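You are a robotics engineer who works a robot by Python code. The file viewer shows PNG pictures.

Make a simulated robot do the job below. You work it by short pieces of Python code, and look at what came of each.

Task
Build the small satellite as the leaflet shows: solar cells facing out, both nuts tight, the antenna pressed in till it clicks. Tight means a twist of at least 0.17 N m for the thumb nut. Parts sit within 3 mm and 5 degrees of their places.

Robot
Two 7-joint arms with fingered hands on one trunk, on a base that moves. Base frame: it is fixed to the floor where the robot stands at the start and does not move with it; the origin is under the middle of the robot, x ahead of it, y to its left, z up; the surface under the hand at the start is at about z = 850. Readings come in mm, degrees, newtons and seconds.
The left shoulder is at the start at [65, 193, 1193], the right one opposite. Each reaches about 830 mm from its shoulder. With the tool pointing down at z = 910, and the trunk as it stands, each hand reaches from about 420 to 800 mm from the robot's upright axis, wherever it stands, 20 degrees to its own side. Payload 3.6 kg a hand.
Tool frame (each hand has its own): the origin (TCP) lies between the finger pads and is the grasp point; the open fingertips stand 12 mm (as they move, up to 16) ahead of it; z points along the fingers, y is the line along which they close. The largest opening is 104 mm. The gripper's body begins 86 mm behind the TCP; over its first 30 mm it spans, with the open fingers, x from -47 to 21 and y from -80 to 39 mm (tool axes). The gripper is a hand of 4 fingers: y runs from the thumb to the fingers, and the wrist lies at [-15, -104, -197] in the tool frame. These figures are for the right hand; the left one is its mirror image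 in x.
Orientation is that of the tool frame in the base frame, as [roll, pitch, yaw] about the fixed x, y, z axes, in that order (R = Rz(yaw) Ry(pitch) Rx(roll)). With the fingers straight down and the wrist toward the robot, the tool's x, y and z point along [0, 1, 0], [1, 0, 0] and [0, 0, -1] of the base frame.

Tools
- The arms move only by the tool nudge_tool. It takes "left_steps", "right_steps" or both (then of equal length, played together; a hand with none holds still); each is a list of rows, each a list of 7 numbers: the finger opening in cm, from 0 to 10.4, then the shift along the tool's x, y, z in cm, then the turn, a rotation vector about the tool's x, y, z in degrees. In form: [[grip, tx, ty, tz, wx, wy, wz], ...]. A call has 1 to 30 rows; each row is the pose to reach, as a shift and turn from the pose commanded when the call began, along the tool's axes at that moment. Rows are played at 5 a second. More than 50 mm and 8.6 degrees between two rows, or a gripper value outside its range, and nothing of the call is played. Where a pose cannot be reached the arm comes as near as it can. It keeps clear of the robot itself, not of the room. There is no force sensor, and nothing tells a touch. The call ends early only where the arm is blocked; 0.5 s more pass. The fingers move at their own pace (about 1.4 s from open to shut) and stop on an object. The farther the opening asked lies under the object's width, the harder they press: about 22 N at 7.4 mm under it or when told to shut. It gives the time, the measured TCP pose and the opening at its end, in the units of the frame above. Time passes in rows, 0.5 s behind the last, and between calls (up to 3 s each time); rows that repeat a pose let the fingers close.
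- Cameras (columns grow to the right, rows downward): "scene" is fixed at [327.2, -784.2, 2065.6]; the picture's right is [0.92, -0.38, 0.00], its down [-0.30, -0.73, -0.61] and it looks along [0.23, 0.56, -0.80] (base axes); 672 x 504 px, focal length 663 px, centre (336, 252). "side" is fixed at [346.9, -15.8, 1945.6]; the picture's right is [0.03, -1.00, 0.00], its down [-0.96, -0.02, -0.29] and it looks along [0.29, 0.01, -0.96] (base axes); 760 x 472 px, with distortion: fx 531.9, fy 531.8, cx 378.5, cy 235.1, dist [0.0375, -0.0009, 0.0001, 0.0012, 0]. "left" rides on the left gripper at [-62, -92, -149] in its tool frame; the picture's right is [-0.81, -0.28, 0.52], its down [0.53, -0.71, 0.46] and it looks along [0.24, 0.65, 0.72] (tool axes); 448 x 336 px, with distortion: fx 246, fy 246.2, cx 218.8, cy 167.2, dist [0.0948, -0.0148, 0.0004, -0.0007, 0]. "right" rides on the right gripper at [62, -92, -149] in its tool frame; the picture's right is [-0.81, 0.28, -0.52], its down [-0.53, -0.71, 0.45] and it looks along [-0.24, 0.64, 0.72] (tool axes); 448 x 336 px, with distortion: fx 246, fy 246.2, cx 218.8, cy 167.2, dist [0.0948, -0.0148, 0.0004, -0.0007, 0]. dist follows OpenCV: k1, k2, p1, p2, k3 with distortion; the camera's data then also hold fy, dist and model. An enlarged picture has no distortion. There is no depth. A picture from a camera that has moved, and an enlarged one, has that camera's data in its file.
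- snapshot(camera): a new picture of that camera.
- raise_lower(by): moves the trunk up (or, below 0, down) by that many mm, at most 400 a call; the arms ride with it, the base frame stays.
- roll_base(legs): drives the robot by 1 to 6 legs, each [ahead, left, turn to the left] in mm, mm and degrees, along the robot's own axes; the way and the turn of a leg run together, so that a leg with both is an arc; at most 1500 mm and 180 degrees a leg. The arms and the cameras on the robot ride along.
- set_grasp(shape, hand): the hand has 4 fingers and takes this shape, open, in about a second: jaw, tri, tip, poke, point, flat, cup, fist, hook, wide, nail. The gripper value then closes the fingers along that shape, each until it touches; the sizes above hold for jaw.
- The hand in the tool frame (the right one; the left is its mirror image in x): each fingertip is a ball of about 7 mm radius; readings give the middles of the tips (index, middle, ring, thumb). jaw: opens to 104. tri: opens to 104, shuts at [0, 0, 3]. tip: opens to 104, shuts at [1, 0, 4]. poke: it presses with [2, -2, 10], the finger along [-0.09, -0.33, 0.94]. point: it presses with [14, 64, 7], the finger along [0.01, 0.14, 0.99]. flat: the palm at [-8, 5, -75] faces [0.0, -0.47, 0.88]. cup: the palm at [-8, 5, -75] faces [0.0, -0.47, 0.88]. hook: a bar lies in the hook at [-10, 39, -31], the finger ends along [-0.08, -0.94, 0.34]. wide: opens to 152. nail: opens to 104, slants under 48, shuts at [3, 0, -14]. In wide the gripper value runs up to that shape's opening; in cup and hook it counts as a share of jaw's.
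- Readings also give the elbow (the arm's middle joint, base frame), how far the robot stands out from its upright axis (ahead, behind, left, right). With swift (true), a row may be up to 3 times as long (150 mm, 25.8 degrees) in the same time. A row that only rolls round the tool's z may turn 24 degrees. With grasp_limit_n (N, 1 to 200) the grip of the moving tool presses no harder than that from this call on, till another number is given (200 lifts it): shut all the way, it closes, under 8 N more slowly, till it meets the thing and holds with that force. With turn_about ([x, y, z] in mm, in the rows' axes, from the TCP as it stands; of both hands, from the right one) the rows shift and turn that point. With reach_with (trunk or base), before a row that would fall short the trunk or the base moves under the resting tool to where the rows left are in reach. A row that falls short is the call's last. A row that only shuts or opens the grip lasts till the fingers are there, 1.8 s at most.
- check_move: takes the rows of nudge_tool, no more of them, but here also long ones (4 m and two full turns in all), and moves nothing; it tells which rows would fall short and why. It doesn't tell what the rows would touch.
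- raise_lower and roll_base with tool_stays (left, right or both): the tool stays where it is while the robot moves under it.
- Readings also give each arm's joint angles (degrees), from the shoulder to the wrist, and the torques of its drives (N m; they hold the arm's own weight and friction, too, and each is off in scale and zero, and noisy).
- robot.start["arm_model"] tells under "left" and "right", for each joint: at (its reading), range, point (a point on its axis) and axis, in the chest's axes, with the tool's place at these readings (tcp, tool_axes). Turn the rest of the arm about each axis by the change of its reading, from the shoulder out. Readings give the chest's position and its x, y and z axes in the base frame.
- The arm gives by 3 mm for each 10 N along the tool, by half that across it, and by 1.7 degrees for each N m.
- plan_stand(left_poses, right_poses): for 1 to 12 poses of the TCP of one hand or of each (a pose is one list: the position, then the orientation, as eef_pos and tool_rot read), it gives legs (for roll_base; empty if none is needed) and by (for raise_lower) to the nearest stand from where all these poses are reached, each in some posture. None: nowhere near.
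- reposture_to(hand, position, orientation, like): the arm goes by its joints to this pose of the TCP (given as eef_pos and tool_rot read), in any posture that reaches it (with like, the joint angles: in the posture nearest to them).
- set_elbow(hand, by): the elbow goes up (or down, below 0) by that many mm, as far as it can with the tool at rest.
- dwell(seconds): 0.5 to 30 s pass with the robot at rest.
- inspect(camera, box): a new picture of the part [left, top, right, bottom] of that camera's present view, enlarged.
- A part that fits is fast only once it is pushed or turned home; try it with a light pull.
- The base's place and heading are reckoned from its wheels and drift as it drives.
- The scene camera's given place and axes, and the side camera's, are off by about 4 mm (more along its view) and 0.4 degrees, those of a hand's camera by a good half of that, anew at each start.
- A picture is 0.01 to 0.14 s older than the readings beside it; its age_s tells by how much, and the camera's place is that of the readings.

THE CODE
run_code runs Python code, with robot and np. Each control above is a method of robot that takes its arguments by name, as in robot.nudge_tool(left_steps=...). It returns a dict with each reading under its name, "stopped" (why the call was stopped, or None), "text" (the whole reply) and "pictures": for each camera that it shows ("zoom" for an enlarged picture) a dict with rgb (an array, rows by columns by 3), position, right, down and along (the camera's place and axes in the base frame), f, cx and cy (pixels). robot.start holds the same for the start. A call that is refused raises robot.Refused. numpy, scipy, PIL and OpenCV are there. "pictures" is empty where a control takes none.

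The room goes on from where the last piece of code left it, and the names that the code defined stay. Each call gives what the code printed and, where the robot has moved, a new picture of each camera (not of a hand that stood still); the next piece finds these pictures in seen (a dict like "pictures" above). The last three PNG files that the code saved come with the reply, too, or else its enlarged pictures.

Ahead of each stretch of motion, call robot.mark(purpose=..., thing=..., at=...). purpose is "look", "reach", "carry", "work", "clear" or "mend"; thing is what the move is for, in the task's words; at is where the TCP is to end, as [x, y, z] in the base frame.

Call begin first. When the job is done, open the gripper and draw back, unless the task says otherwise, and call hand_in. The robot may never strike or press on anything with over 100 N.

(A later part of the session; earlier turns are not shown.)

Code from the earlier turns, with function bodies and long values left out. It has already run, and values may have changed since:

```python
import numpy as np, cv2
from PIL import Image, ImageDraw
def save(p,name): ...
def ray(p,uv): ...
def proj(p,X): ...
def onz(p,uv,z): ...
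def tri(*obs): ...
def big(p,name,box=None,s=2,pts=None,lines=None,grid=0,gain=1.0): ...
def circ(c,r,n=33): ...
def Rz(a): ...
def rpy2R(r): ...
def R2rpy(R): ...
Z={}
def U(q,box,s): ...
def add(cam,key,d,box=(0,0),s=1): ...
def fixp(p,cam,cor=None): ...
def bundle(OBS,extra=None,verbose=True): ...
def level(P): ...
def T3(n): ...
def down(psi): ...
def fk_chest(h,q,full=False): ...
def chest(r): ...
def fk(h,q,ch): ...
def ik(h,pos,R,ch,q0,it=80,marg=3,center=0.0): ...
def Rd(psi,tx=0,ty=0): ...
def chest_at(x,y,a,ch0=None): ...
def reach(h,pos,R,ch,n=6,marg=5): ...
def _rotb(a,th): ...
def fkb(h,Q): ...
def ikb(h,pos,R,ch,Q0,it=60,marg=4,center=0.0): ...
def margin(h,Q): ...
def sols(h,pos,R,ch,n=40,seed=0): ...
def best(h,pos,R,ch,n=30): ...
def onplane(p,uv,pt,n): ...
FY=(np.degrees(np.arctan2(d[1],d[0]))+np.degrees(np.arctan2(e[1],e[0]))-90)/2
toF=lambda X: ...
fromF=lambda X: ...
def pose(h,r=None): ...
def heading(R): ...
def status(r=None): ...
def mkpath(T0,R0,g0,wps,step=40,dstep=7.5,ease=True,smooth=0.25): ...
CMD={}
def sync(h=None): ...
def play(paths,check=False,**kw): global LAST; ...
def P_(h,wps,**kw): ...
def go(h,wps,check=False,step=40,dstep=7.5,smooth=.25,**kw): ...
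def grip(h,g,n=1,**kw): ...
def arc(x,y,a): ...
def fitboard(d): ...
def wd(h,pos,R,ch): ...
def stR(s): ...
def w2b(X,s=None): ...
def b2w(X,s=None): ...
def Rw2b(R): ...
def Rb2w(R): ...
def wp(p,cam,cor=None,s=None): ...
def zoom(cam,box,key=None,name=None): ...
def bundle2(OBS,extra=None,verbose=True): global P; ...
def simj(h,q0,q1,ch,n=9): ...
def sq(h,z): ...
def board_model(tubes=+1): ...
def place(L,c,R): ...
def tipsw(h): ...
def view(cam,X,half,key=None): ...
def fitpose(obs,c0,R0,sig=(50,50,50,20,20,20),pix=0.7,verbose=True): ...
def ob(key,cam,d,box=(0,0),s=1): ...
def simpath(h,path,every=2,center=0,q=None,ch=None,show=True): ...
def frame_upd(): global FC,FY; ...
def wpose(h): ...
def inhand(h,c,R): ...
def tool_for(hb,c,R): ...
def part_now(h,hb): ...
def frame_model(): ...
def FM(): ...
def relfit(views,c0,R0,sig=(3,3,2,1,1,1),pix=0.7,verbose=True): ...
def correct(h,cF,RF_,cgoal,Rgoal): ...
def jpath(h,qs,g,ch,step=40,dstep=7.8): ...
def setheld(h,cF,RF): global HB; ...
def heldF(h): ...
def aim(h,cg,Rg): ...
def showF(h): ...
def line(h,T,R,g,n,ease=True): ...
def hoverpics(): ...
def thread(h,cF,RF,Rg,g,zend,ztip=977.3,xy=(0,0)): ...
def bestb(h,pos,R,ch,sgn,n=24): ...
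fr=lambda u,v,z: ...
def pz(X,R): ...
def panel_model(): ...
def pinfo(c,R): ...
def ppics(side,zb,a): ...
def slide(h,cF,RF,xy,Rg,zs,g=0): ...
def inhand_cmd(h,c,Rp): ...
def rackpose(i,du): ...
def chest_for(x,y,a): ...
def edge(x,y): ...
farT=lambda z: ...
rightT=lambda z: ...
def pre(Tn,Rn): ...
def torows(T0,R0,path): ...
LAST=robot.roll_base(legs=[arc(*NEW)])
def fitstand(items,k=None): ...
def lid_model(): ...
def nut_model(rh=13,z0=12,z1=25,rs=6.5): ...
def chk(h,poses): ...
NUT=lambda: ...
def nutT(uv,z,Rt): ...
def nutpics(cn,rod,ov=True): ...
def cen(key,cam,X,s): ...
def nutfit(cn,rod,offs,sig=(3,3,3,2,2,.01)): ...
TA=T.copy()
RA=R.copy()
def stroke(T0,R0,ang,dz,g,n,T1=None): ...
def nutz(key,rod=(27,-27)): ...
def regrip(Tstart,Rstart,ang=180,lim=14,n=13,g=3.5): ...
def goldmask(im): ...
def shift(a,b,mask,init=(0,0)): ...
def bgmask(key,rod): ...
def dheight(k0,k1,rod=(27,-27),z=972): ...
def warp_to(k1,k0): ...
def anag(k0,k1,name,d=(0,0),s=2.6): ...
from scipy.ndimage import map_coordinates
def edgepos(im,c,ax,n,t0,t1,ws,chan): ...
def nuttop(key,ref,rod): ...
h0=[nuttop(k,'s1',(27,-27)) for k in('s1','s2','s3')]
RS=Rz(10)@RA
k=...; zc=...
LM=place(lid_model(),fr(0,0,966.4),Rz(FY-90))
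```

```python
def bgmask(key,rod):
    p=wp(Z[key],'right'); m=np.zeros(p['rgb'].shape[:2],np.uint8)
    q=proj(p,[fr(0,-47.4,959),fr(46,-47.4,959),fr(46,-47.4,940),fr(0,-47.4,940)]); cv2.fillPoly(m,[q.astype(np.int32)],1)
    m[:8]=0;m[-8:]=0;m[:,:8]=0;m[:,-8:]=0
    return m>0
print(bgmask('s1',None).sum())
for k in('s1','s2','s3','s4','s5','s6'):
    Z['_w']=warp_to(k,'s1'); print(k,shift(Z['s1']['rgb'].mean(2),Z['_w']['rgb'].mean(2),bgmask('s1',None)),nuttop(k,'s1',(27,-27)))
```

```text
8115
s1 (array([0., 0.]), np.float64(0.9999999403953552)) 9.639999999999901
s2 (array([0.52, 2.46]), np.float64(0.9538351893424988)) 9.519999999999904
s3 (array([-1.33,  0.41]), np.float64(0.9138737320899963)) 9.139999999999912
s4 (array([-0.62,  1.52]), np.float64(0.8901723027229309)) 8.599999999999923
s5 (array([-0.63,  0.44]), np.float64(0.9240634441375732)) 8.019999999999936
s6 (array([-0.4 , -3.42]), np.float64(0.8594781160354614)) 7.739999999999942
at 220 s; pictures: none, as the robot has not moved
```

```python
def regrip(Tstart,Rstart,ang=200,lim=14,n=14,g=3.4,up=4.0):
    T,R=CMD['left']
    s=stroke(T,R,ang,0,g,n,T1=Tstart); lift=up*np.minimum(1,np.minimum(np.arange(1,n+1)/2,np.arange(n-1,-1,-1)/2))
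    pth=[(T,R,g)]+[(a+[0,0,l],b,c) for (a,b,c),l in zip(s,lift)]
    pth[-1]=(Tstart,Rstart,g); pth.append((Tstart,Rstart,0))
    return play({'left':pth},swift=True,grasp_limit_n=lim)
T2=np.r_[TA[:2],CMD['left'][0][2]+0.3]
regrip(T2,RS,lim=20); print(LAST['left_joint torques'],LAST['left_fingertips'])
r=play({'left':stroke(T2,RS,-200,-0.85,0,20)},swift=True)
k='s7'; nutz(k); h=nuttop(k,'s1',(27,-27))
print(k,'h %.2f'%h,r['stopped'],pose('left')[0]-CMD['left'][0],'head %.1f'%heading(pose('left')[1]),LAST['left_joint torques'],LAST['left_fingertips'],LAST['left_joint angles'])
big(wp(Z[k],'right'),'z1.png',s=2.2,gain=1.5,lines=place(NUT(),fr(27,-27,969.4),np.eye(3)))
view('right',fr(27,-27,972),22,'d2'); big(wp(Z['d2'],'right'),'z3.png',s=2.2,gain=1.8)
```

```text
[12.97, 3.15, 5.61, -2.13, -0.73, -0.43, -0.01] [[-7.6, 15.4, 3.8], [8.8, 15.2, 3.1], [24.9, -7.0, -61.2], [0.3, -15.6, 2.2]]
s7 h 7.12 None [ 0.57 -0.51 -0.46] head -171.7 [15.3, -1.53, 5.72, 0.89, 1.35, -0.35, -0.01] [[-9.7, 14.8, 4.5], [8.8, 14.0, 3.0], [25.7, -4.6, -64.9], [0.3, -15.6, 2.2]] [117.3, -7.6, -93.8, 53.0, 124.8, -107.7, -121.0]
at 230 s; pictures: scene, side, z1.png, z3.png
```

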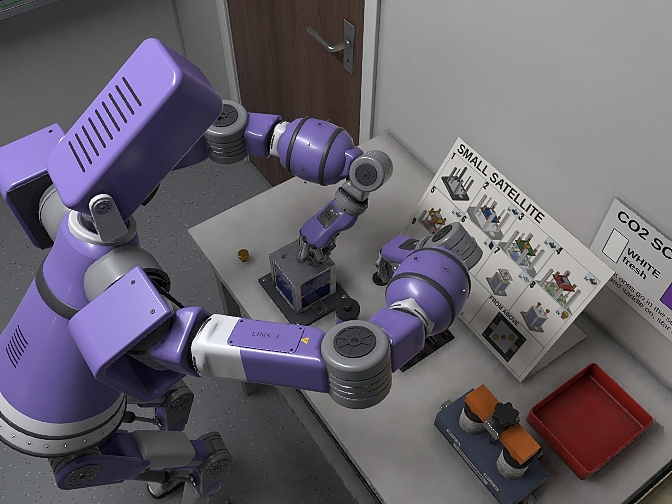

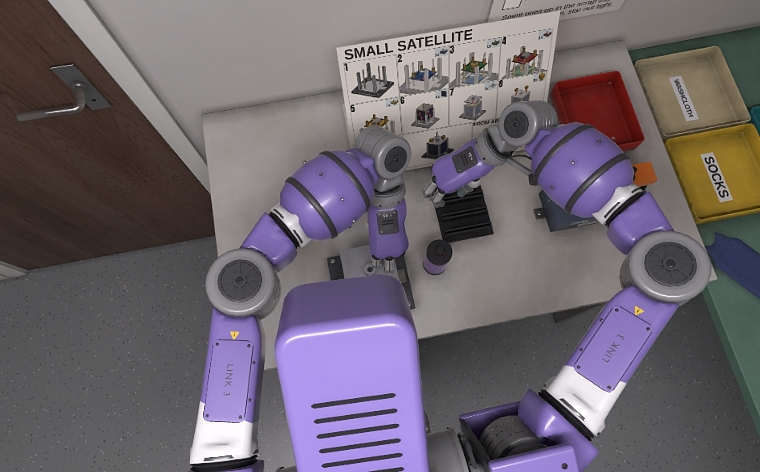

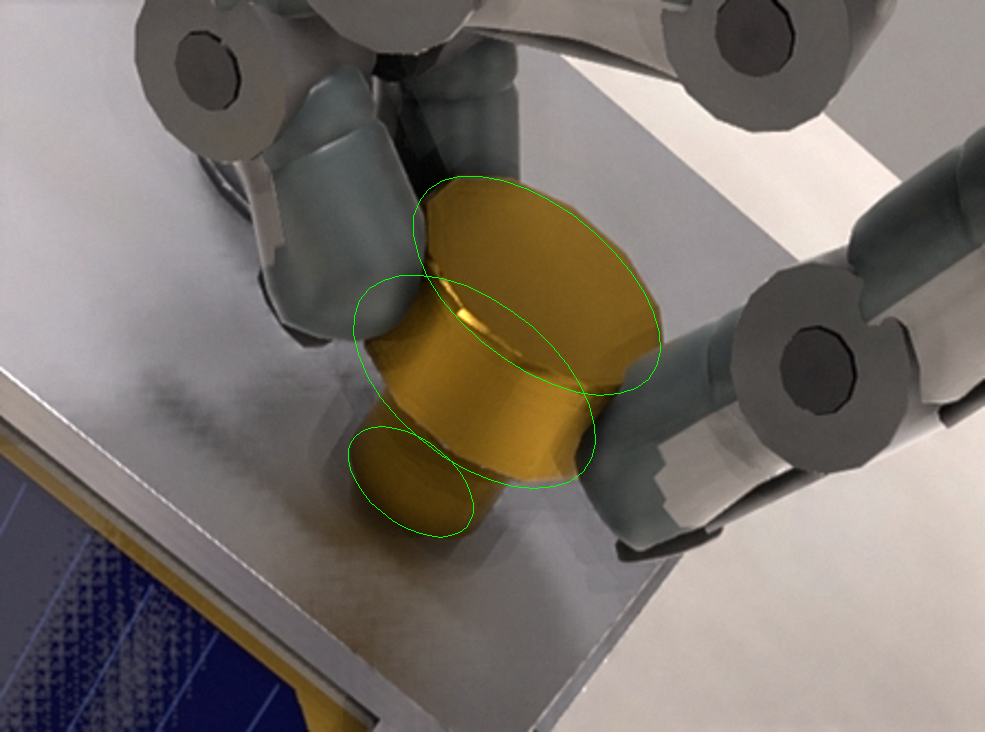

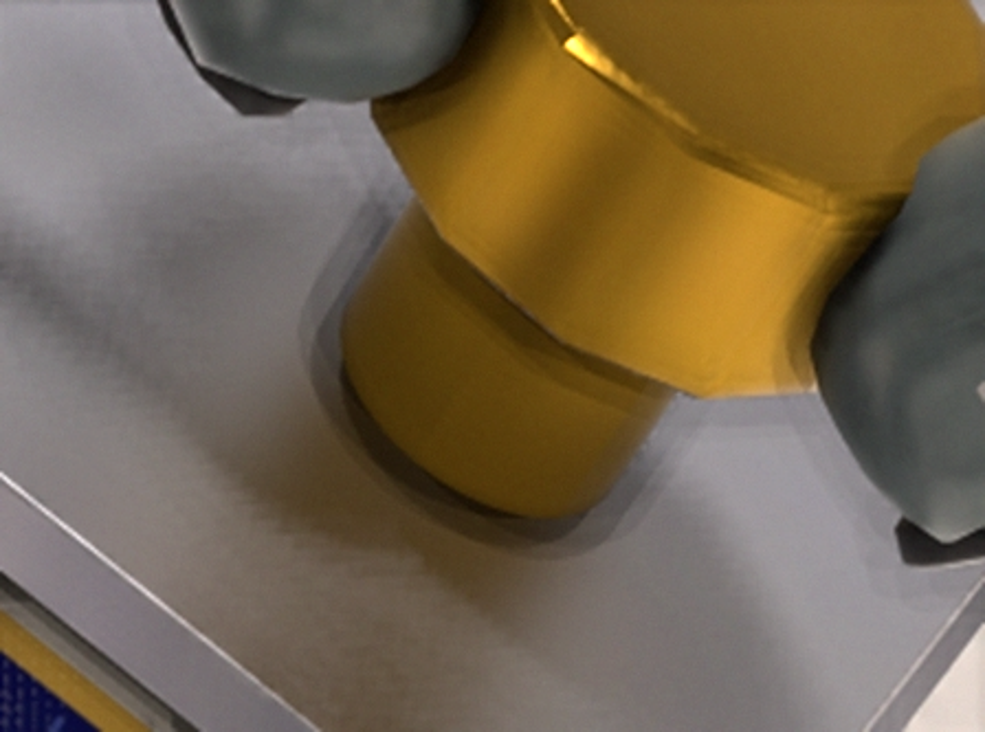

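```python
T2=np.r_[TA[:2],CMD['left'][0][2]+0.3]
regrip(T2,RS,lim=20); print(LAST['left_joint torques'],LAST['left_fingertips'])
r=play({'left':stroke(T2,RS,-200,-0.7,0,20)},swift=True)
k='s8'; nutz(k); h=nuttop(k,'s1',(27,-27))
print(k,'h %.2f'%h,r['stopped'],pose('left')[0]-CMD['left'][0],'head %.1f'%heading(pose('left')[1]),LAST['left_joint torques'],LAST['left_fingertips'],LAST['left_joint angles'])
big(wp(Z[k],'right'),'z1.png',s=2.2,gain=1.5,lines=place(NUT(),fr(27,-27,969.4),np.eye(3)))
view('right',fr(27,-27,972),22,'d2'); big(wp(Z['d2'],'right'),'z3.png',s=2.2,gain=1.8)
```

```text
[12.24, 1.89, 6.39, -1.24, -0.41, 0.19, 0.05] [[-9.7, 14.8, 4.5], [9.6, 12.9, 4.0], [24.9, -6.6, -57.3], [0.7, -17.3, 2.9]]
s8 h 6.60 None [-0.53 -3.71 -0.46] head -171.7 [15.87, 0.35, 4.2, 0.01, 0.24, -1.07, 0.2] [[-8.8, 14.2, 3.9], [9.2, 11.4, 3.9], [24.9, -4.1, -66.3], [-0.4, -18.3, 3.1]] [116.8, -7.8, -92.7, 53.0, 123.9, -108.3, -120.3]
at 240 s; pictures: scene, side, z1.png, z3.png
```

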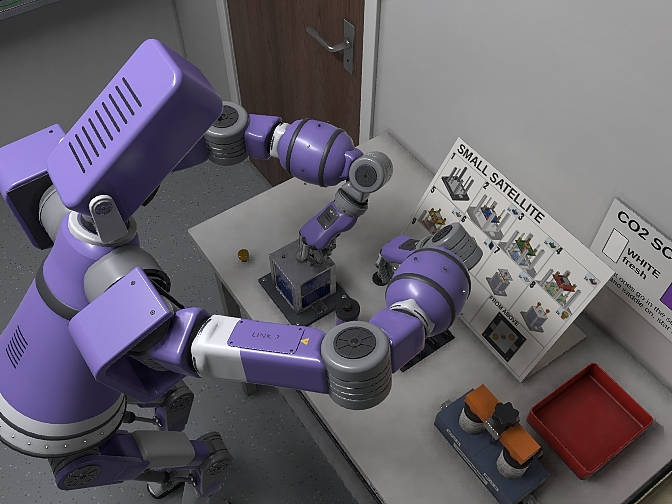

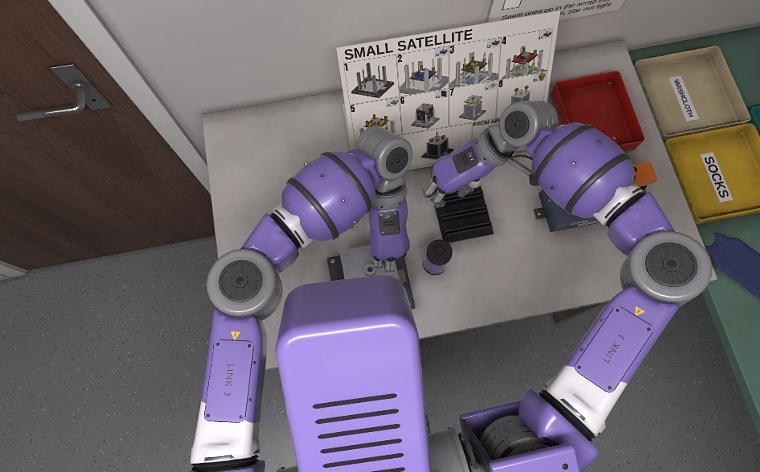

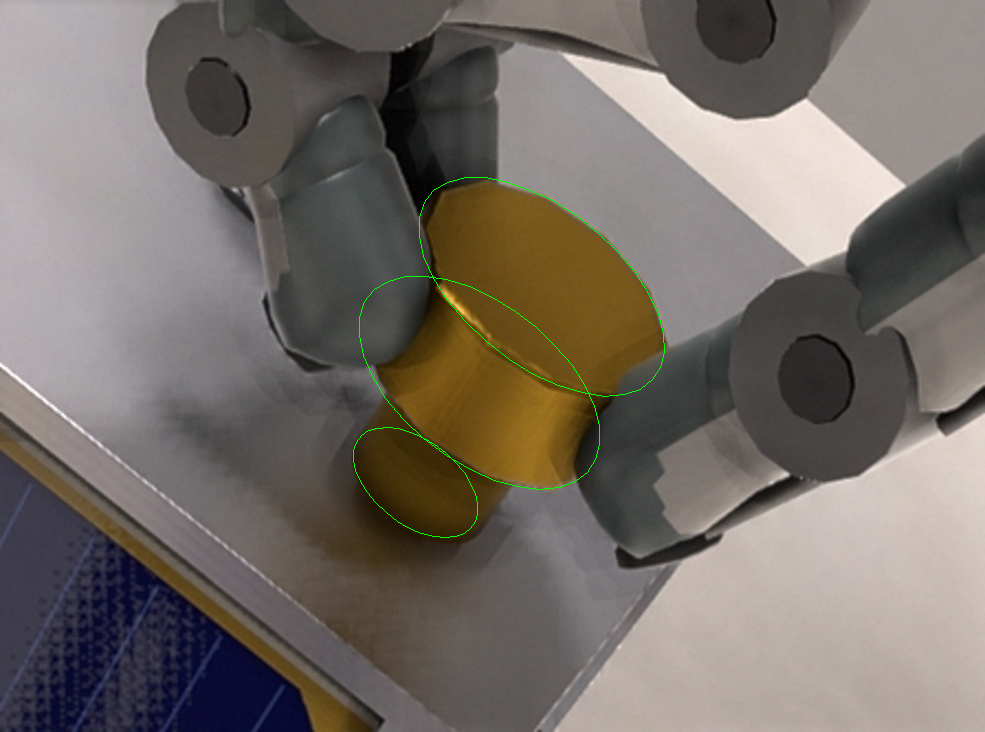

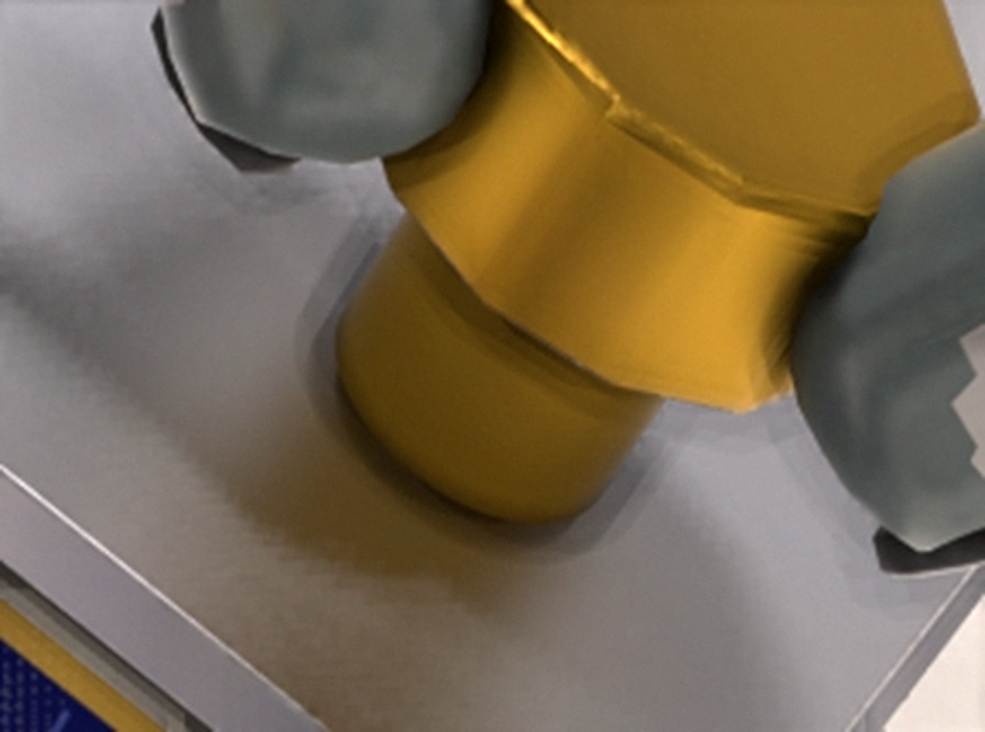

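```python
base=np.array([[15.01,-1.58,5.67,0.16,1.24,-0.24,-0.03],[14.96,-1.09,5.6,0.37,1.09,-0.54,0.04],[14.65,-1.72,6.18,1.04,1.58,-0.4,-0.07],[15.3,-1.53,5.72,0.89,1.35,-0.35,-0.01]])
def wrench(h,tau,tau0,pt,q=None,sig=np.array([.4,.4,.4,.3,.08,.06,.03])):
    q=np.array(LAST[h+'_joint angles']) if q is None else q
    T,R,pts,axs=fk(h,q,chest(LAST)); pt=T+pt
    J=np.c_[np.cross(axs,(pt-pts)/1000),axs]
    A=J/sig[:,None]; w,res,_,_=np.linalg.lstsq(A,(np.array(tau)-tau0)/sig,rcond=None)
    return w,np.sqrt(np.diag(np.linalg.inv(A.T@A))),res
for t in list(base)+[LAST['left_joint torques']]: print(wrench('left',t,base.mean(0),np.array([0,0,-4.])))
tq=[robot.snapshot(camera='left').get('left_joint torques') for i in range(4)]; print(tq)
view('left',fr(27,-27,988),40,'c'); big(wp(Z['c'],'left'),'z1.png',s=2.2,gain=1.4)
```

```text
(array([ 4.11, -1.69, -0.37,  0.29,  0.71, -0.14]), array([3.01, 1.55, 0.77, 0.32, 0.62, 0.17]), array([0.09]))
(array([ 1.27,  0.48, -0.22,  0.14,  0.21, -0.05]), array([3.01, 1.55, 0.77, 0.32, 0.62, 0.17]), array([0.08]))
(array([-2.92,  0.5 ,  0.1 , -0.26, -0.38,  0.09]), array([3.01, 1.55, 0.77, 0.32, 0.62, 0.17]), array([0.4]))
(array([-2.46,  0.71,  0.49, -0.17, -0.54,  0.11]), array([3.01, 1.55, 0.77, 0.32, 0.62, 0.17]), array([0.38]))
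(array([ 1.16,  4.04, -0.08,  0.3 , -0.19, -0.08]), array([3.01, 1.55, 0.77, 0.32, 0.62, 0.17]), array([1.74]))
[None, None, None, None]
at 240 s; pictures: z1.png
```

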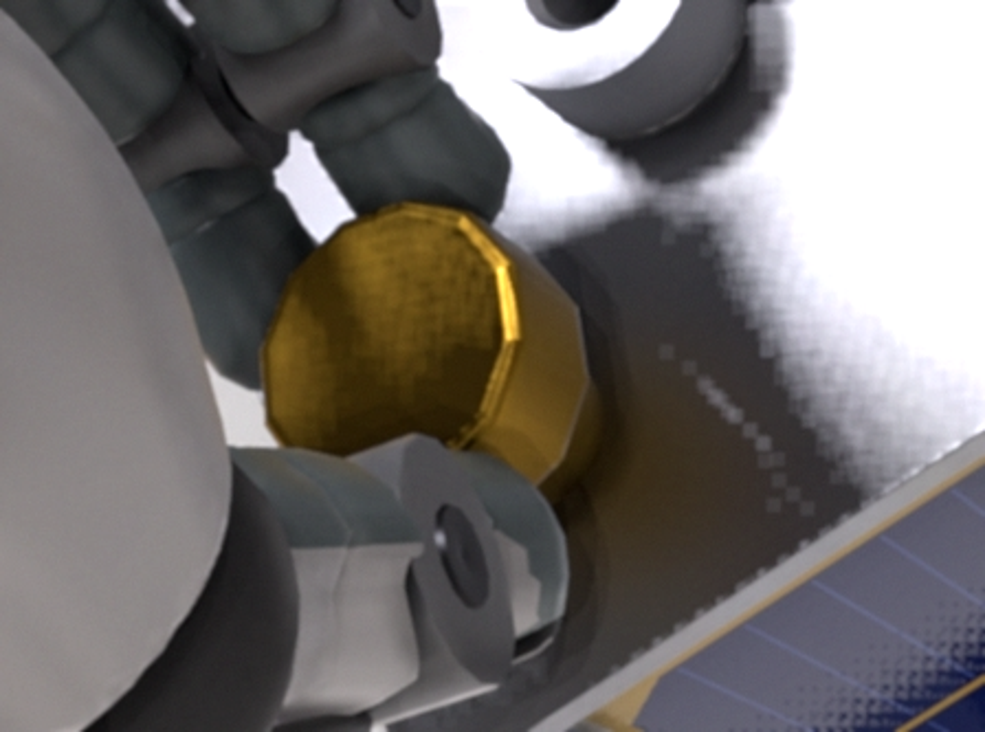

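```python
def wrench(h,tau,tau0,pt=np.array([0,0,-4.]),q=None,sig=np.array([.45,.45,.45,.35,.1,.08,.035]),pm=.06):
    q=np.array(LAST[h+'_joint angles']) if q is None else q
    T,R,pts,axs=fk(h,q,chest(LAST)); pt=T+pt
    J=np.c_[np.cross(axs,(pt-pts)/1000),axs]
    A=np.r_[J/sig[:,None],np.eye(6)[3:5]/pm]; w,res,_,_=np.linalg.lstsq(A,np.r_[(np.array(tau)-tau0)/sig,0,0],rcond=None)
    return w,np.sqrt(np.diag(np.linalg.inv(A.T@A))),res
for t in list(base)+[LAST['left_joint torques']]: print(wrench('left',t,base.mean(0)))
r=robot.snapshot(camera='left'); print(r.keys(), r['text'][:300])
# rectified top face for the vertex phase
def topface(key,cam,c,half=17,res=16):
    p=wp(Z[key],cam); g=np.arange(-half,half,1/res); X,Y=np.meshgrid(g,g)
    W=np.stack([c[0]-Y,c[1]-X,0*X+c[2]],-1).reshape(-1,3); uv=proj(p,W).reshape(*X.shape,2).astype(np.float32)
    return cv2.remap(p['rgb'],uv[...,0],uv[...,1],cv2.INTER_CUBIC)
ims=[topface(k,'right',fr(27,-27,z),res=10) for k,z in(('s3',997),('s4',996.5),('s5',995.9),('s6',995.4),('s7',994.9),('s8',994.4))]
Image.fromarray(np.clip(np.vstack([np.hstack(ims[:3]),np.hstack(ims[3:])])*1.5,0,255).astype(np.uint8)).save('z1.png')
def phase(im,res=10):
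    m=goldmask(im).astype(np.uint8); cs=max(cv2.findContours(m,cv2.RETR_EXTERNAL,cv2.CHAIN_APPROX_NONE)[0],key=len)[:,0].astype(float)
    return cs
```

```text
(array([ 0.75, -0.22, -0.22, -0.  ,  0.01,  0.02]), array([0.6 , 0.42, 0.84, 0.06, 0.06, 0.05]), array([1.07]))
(array([ 0.21,  1.13, -0.22,  0.01, -0.  ,  0.02]), array([0.6 , 0.42, 0.84, 0.06, 0.06, 0.05]), array([0.22]))
(array([-0.99, -0.7 ,  0.11, -0.01,  0.  , -0.05]), array([0.6 , 0.42, 0.84, 0.06, 0.06, 0.05]), array([0.87]))
(array([ 0.02, -0.21,  0.33,  0.01, -0.01,  0.01]), array([0.6 , 0.42, 0.84, 0.06, 0.06, 0.05]), array([1.]))
(array([ 1.52,  5.1 , -0.44,  0.04, -0.02,  0.04]), array([0.6 , 0.42, 0.84, 0.06, 0.06, 0.05]), array([5.76]))
dict_keys(['stopped', 'text', 'taken', 'pictures']) taken
at 240 s; pictures: z1.png
```

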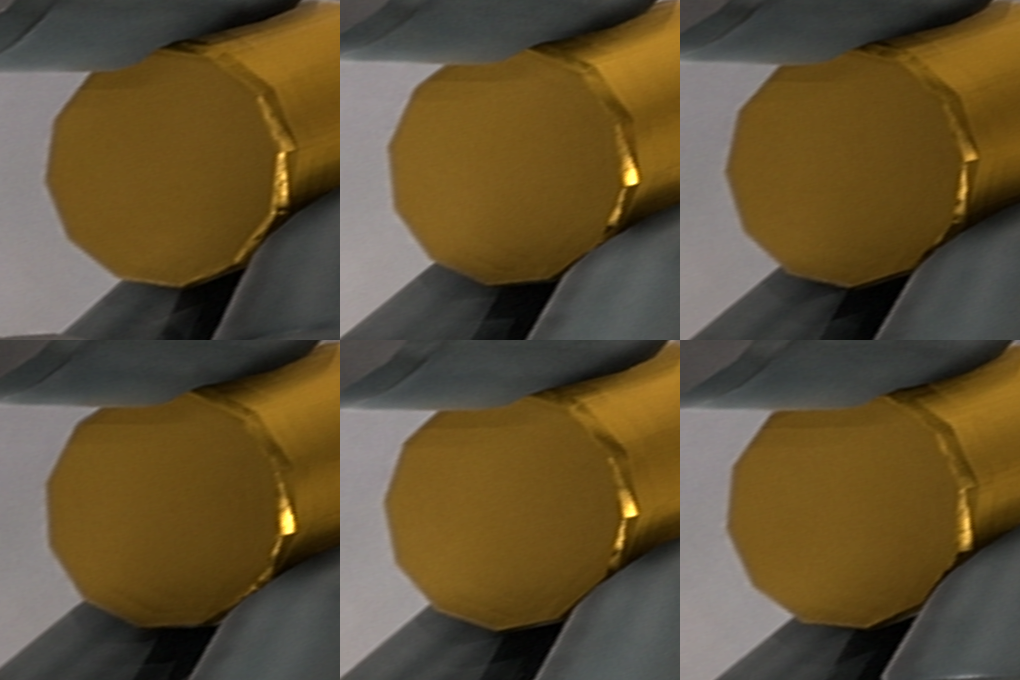

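```python
RT=Rz(-68)@RS   # heading -40
T2=np.r_[TA[:2],CMD['left'][0][2]]
regrip(T2,RT,ang=132,n=10,lim=200); print(LAST['left_joint torques'],LAST['left_fingertips'],pose('left')[0]-CMD['left'][0]); tau0=np.array(LAST['left_joint torques'])
BOXN=[185,190,260,246]
zoom('left',BOXN,'t0')
r=play({'left':stroke(T2,RT,-75,0,0,11)})
print(r['stopped'],pose('left')[0]-CMD['left'][0],'head %.1f'%heading(pose('left')[1]),LAST['left_joint torques'],LAST['left_fingertips'],LAST['left_joint angles'])
zoom('left',BOXN,'t1')
Image.fromarray(np.clip(np.hstack([Z['t0']['rgb'],Z['t1']['rgb']])*1.5,0,255).astype(np.uint8)).resize((1344,504),Image.BICUBIC).save('z1.png')
```

```text
[13.52, 1.36, 6.06, -1.38, 0.05, 0.2, -0.06] [[-8.8, 14.2, 3.9], [7.2, 15.3, 4.2], [24.7, -6.7, -59.7], [0.4, -15.5, 2.6]] [-0.83  0.19 -0.36]
None [-0.63  0.39 -0.36] head -115.0 [15.43, -1.25, 7.15, 0.09, 0.95, -0.06, 0.05] [[-8.7, 13.3, 3.8], [7.4, 14.5, 4.1], [25.5, -4.2, -66.2], [-0.8, -17.2, 3.2]] [118.6, 13.6, -95.0, 81.3, 127.7, -69.8, -69.1]
at 247 s; pictures: scene, left, side, z1.png
```

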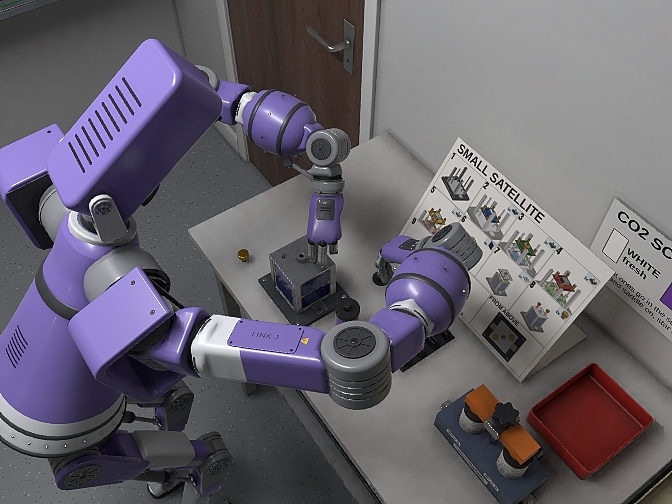

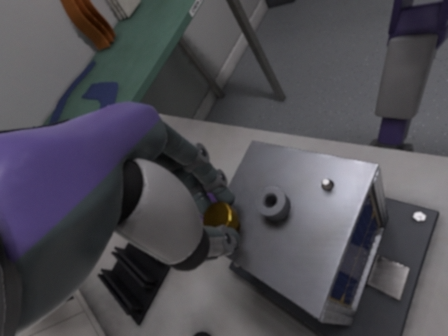

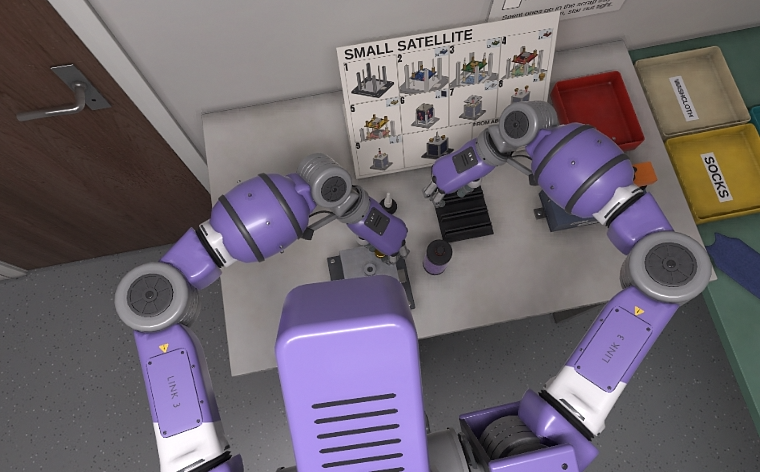

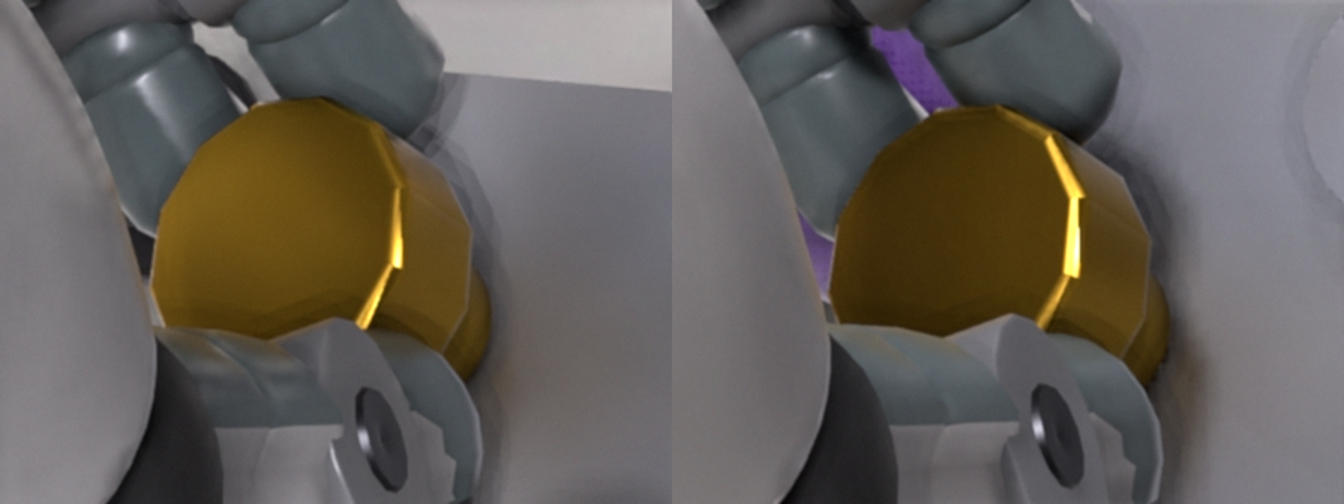

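```python
T,R=CMD['left']
r=play({'left':stroke(T,R,-45,0,0,7)})
print(r['stopped'],pose('left')[0]-CMD['left'][0],'head %.1f'%heading(pose('left')[1]),LAST['left_joint torques'],LAST['left_fingertips'],LAST['left_joint angles'])
zoom('left',BOXN,'t2')
Image.fromarray(np.clip(np.hstack([Z['t1']['rgb'],Z['t2']['rgb']])*1.5,0,255).astype(np.uint8)).resize((1344,504),Image.BICUBIC).save('z1.png')
k='s9'; nutz(k); print(nuttop(k,'s1',(27,-27)))
view('right',fr(27,-27,972),22,'d2'); big(wp(Z['d2'],'right'),'z3.png',s=2.2,gain=1.8)
```

```text
None [-0.73  0.29 -0.46] head -159.7 [15.77, -1.27, 5.65, 0.56, 1.05, -0.76, 0.1] [[-8.7, 13.3, 3.8], [7.4, 14.5, 4.1], [25.5, -4.2, -66.2], [-0.8, -17.2, 3.2]] [117.2, -3.3, -93.8, 57.9, 127.6, -101.1, -110.1]
6.379999999999971
at 249 s; pictures: scene, left, side, z1.png, z3.png
```

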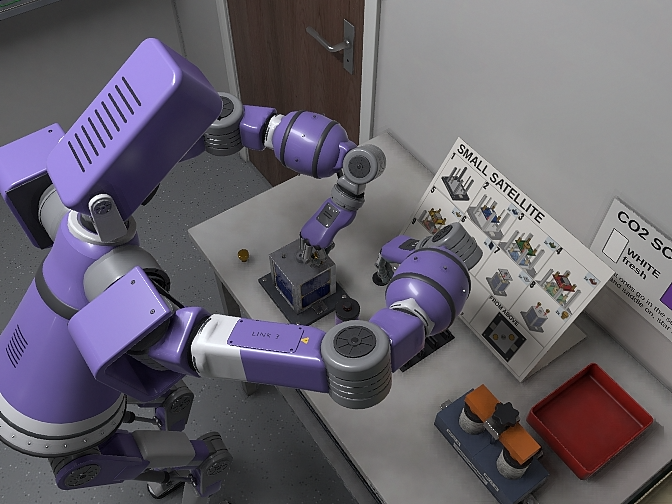

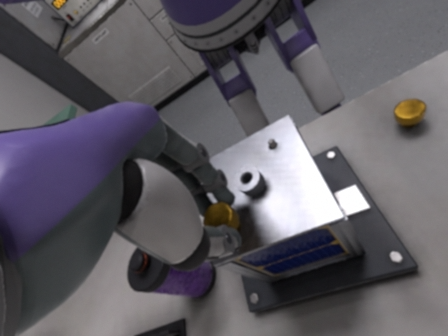

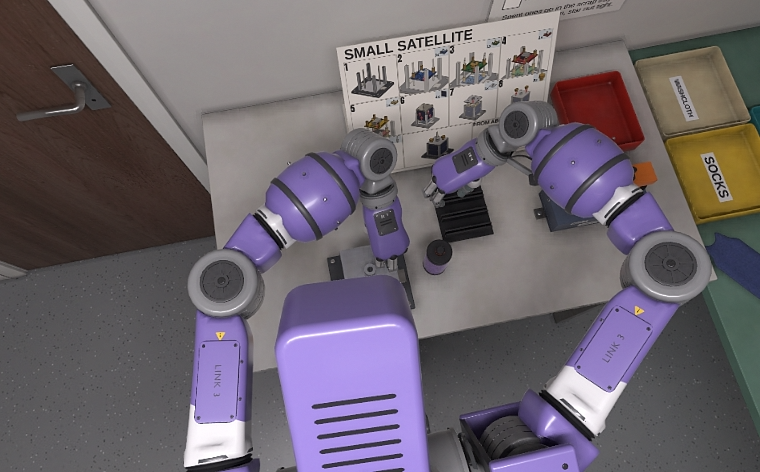

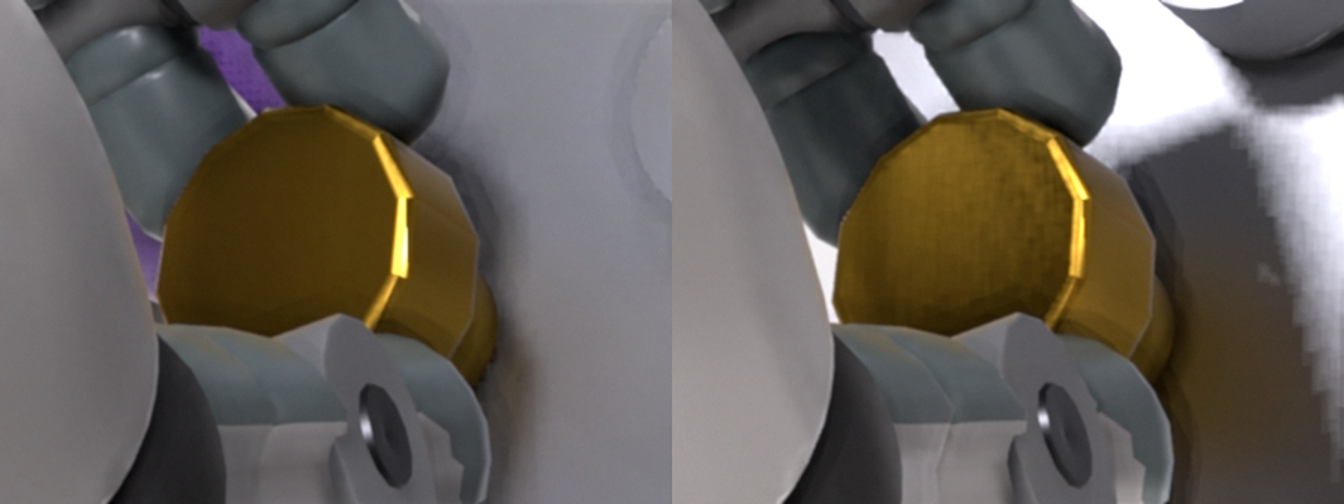

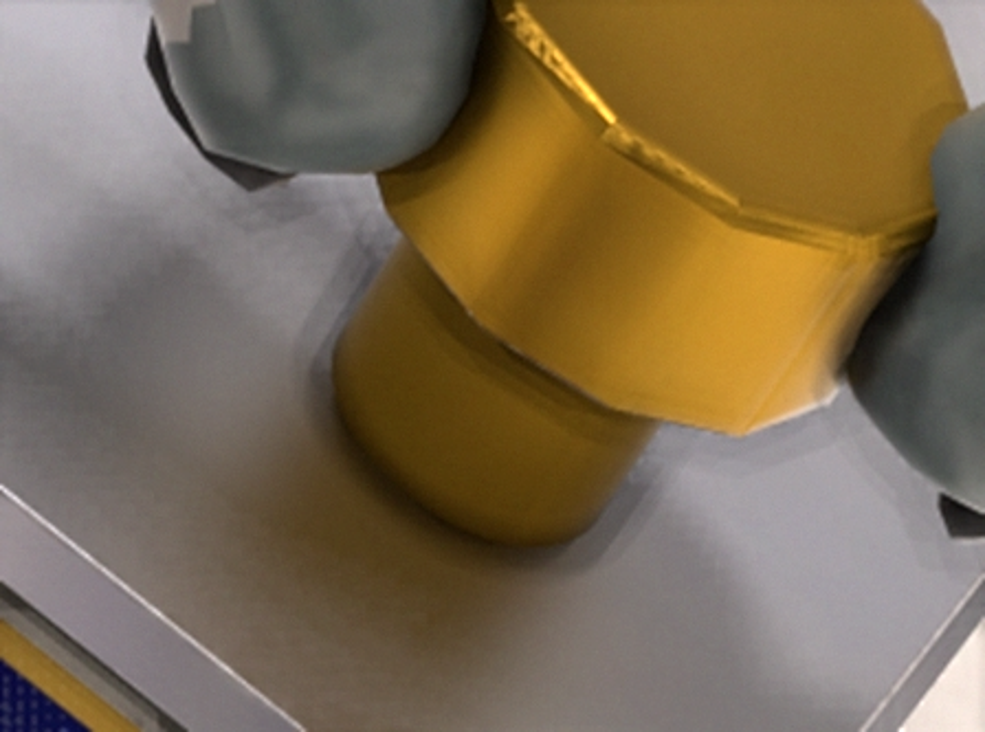

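```python
RT=Rz(-38)@RS   # heading -10
T2=np.r_[TA[:2],CMD['left'][0][2]-0.3]
regrip(T2,RT,ang=150,n=11,lim=200); print(LAST['left_joint torques'],LAST['left_fingertips'],pose('left')[0]-CMD['left'][0]); tau0=np.array(LAST['left_joint torques'])
zoom('left',BOXN,'t0')
r=play({'left':stroke(T2,RT,-105,-0.2,0,14)})
print(r['stopped'],pose('left')[0]-CMD['left'][0],'head %.1f'%heading(pose('left')[1]),LAST['left_joint torques'],LAST['left_fingertips'],LAST['left_joint angles'])
zoom('left',BOXN,'t1')
def pair(a,b,name='z1.png'): Image.fromarray(np.clip(np.hstack([Z[a]['rgb'],Z[b]['rgb']])*1.5,0,255).astype(np.uint8)).resize((1344,504),Image.BICUBIC).save(name)
pair('t0','t1')
print(wrench('left',LAST['left_joint torques'],np.array([15.43,-1.25,7.15,0.09,0.95,-0.06,0.05])))
```

```text
[12.96, 1.41, 6.2, -1.76, -0.81, -0.03, 0.04] [[-8.4, 14.8, 4.4], [8.5, 15.9, 3.0], [25.0, -7.3, -58.0], [-0.4, -14.9, 2.4]] [-1.33 -0.11 -0.46]
None [ 0.17  0.49 -0.36] head -115.1 [16.07, -1.96, 7.73, 0.6, 1.35, 0.41, 0.04] [[-8.9, 13.8, 3.7], [7.8, 14.7, 4.1], [24.1, -4.9, -65.3], [-0.4, -14.9, 2.4]] [117.6, 13.6, -94.1, 81.0, 126.9, -70.5, -68.9]
(array([ 0.17, -2.37,  1.25, -0.  , -0.01,  0.  ]), array([0.45, 0.51, 0.78, 0.06, 0.06, 0.05]), array([1.87]))
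at 256 s; pictures: scene, left, side, z1.png
```

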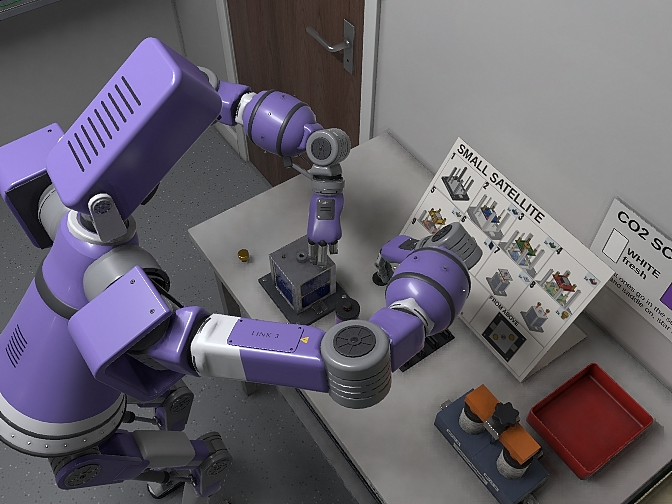

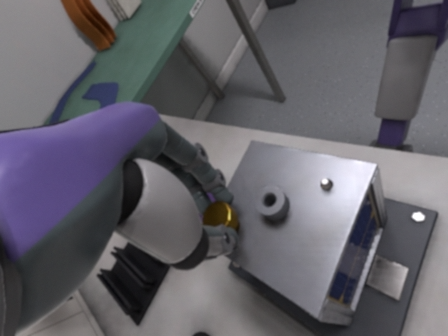

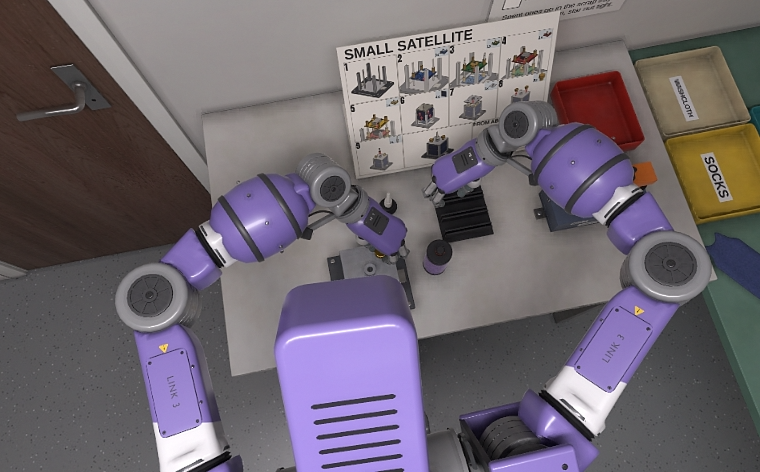

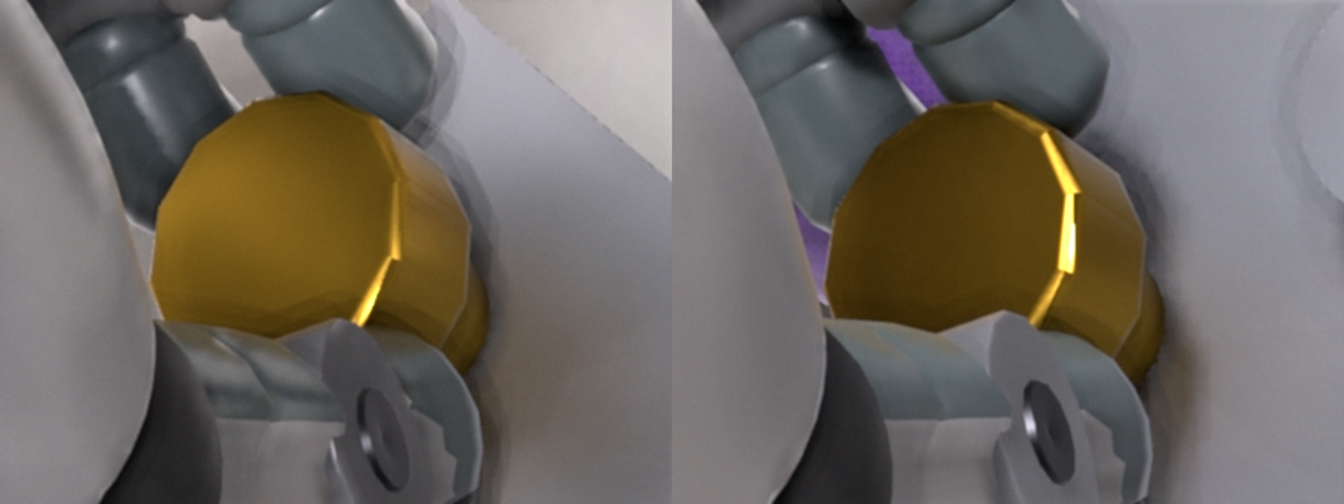

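```python
T,R=CMD['left']
r=play({'left':stroke(T,R,-57,-0.15,0,8)})
print(r['stopped'],pose('left')[0]-CMD['left'][0],'head %.1f'%heading(pose('left')[1]),LAST['left_joint torques'],LAST['left_fingertips'],LAST['left_joint angles'])
print(wrench('left',LAST['left_joint torques'],base.mean(0)))
zoom('left',BOXN,'t2'); pair('t1','t2')
k='s10'; nutz(k); print(nuttop(k,'s1',(27,-27)))
view('right',fr(27,-27,972),22,'d2'); big(wp(Z['d2'],'right'),'z3.png',s=2.2,gain=1.8)
view('right',fr(0,0,968),85,'d'); big(wp(Z['d'],'right'),'z2.png',s=2.6,grid=50,gain=1.3,lines=LM[:1])
```

```text
None [ 0.37  0.09 -0.31] head -171.9 [15.21, -2.56, 5.67, 0.65, 1.54, -0.3, -0.14] [[-8.6, 14.0, 3.9], [8.7, 15.1, 3.3], [24.1, -4.9, -65.3], [-0.5, -16.9, 3.3]] [116.8, -7.8, -93.3, 52.4, 124.6, -108.6, -121.1]
(array([-0.24, -1.19,  0.34,  0.01,  0.  , -0.12]), array([0.6 , 0.42, 0.84, 0.06, 0.06, 0.05]), array([2.62]))
5.839999999999982
at 258 s; pictures: scene, left, side, z1.png, z3.png, z2.png
```

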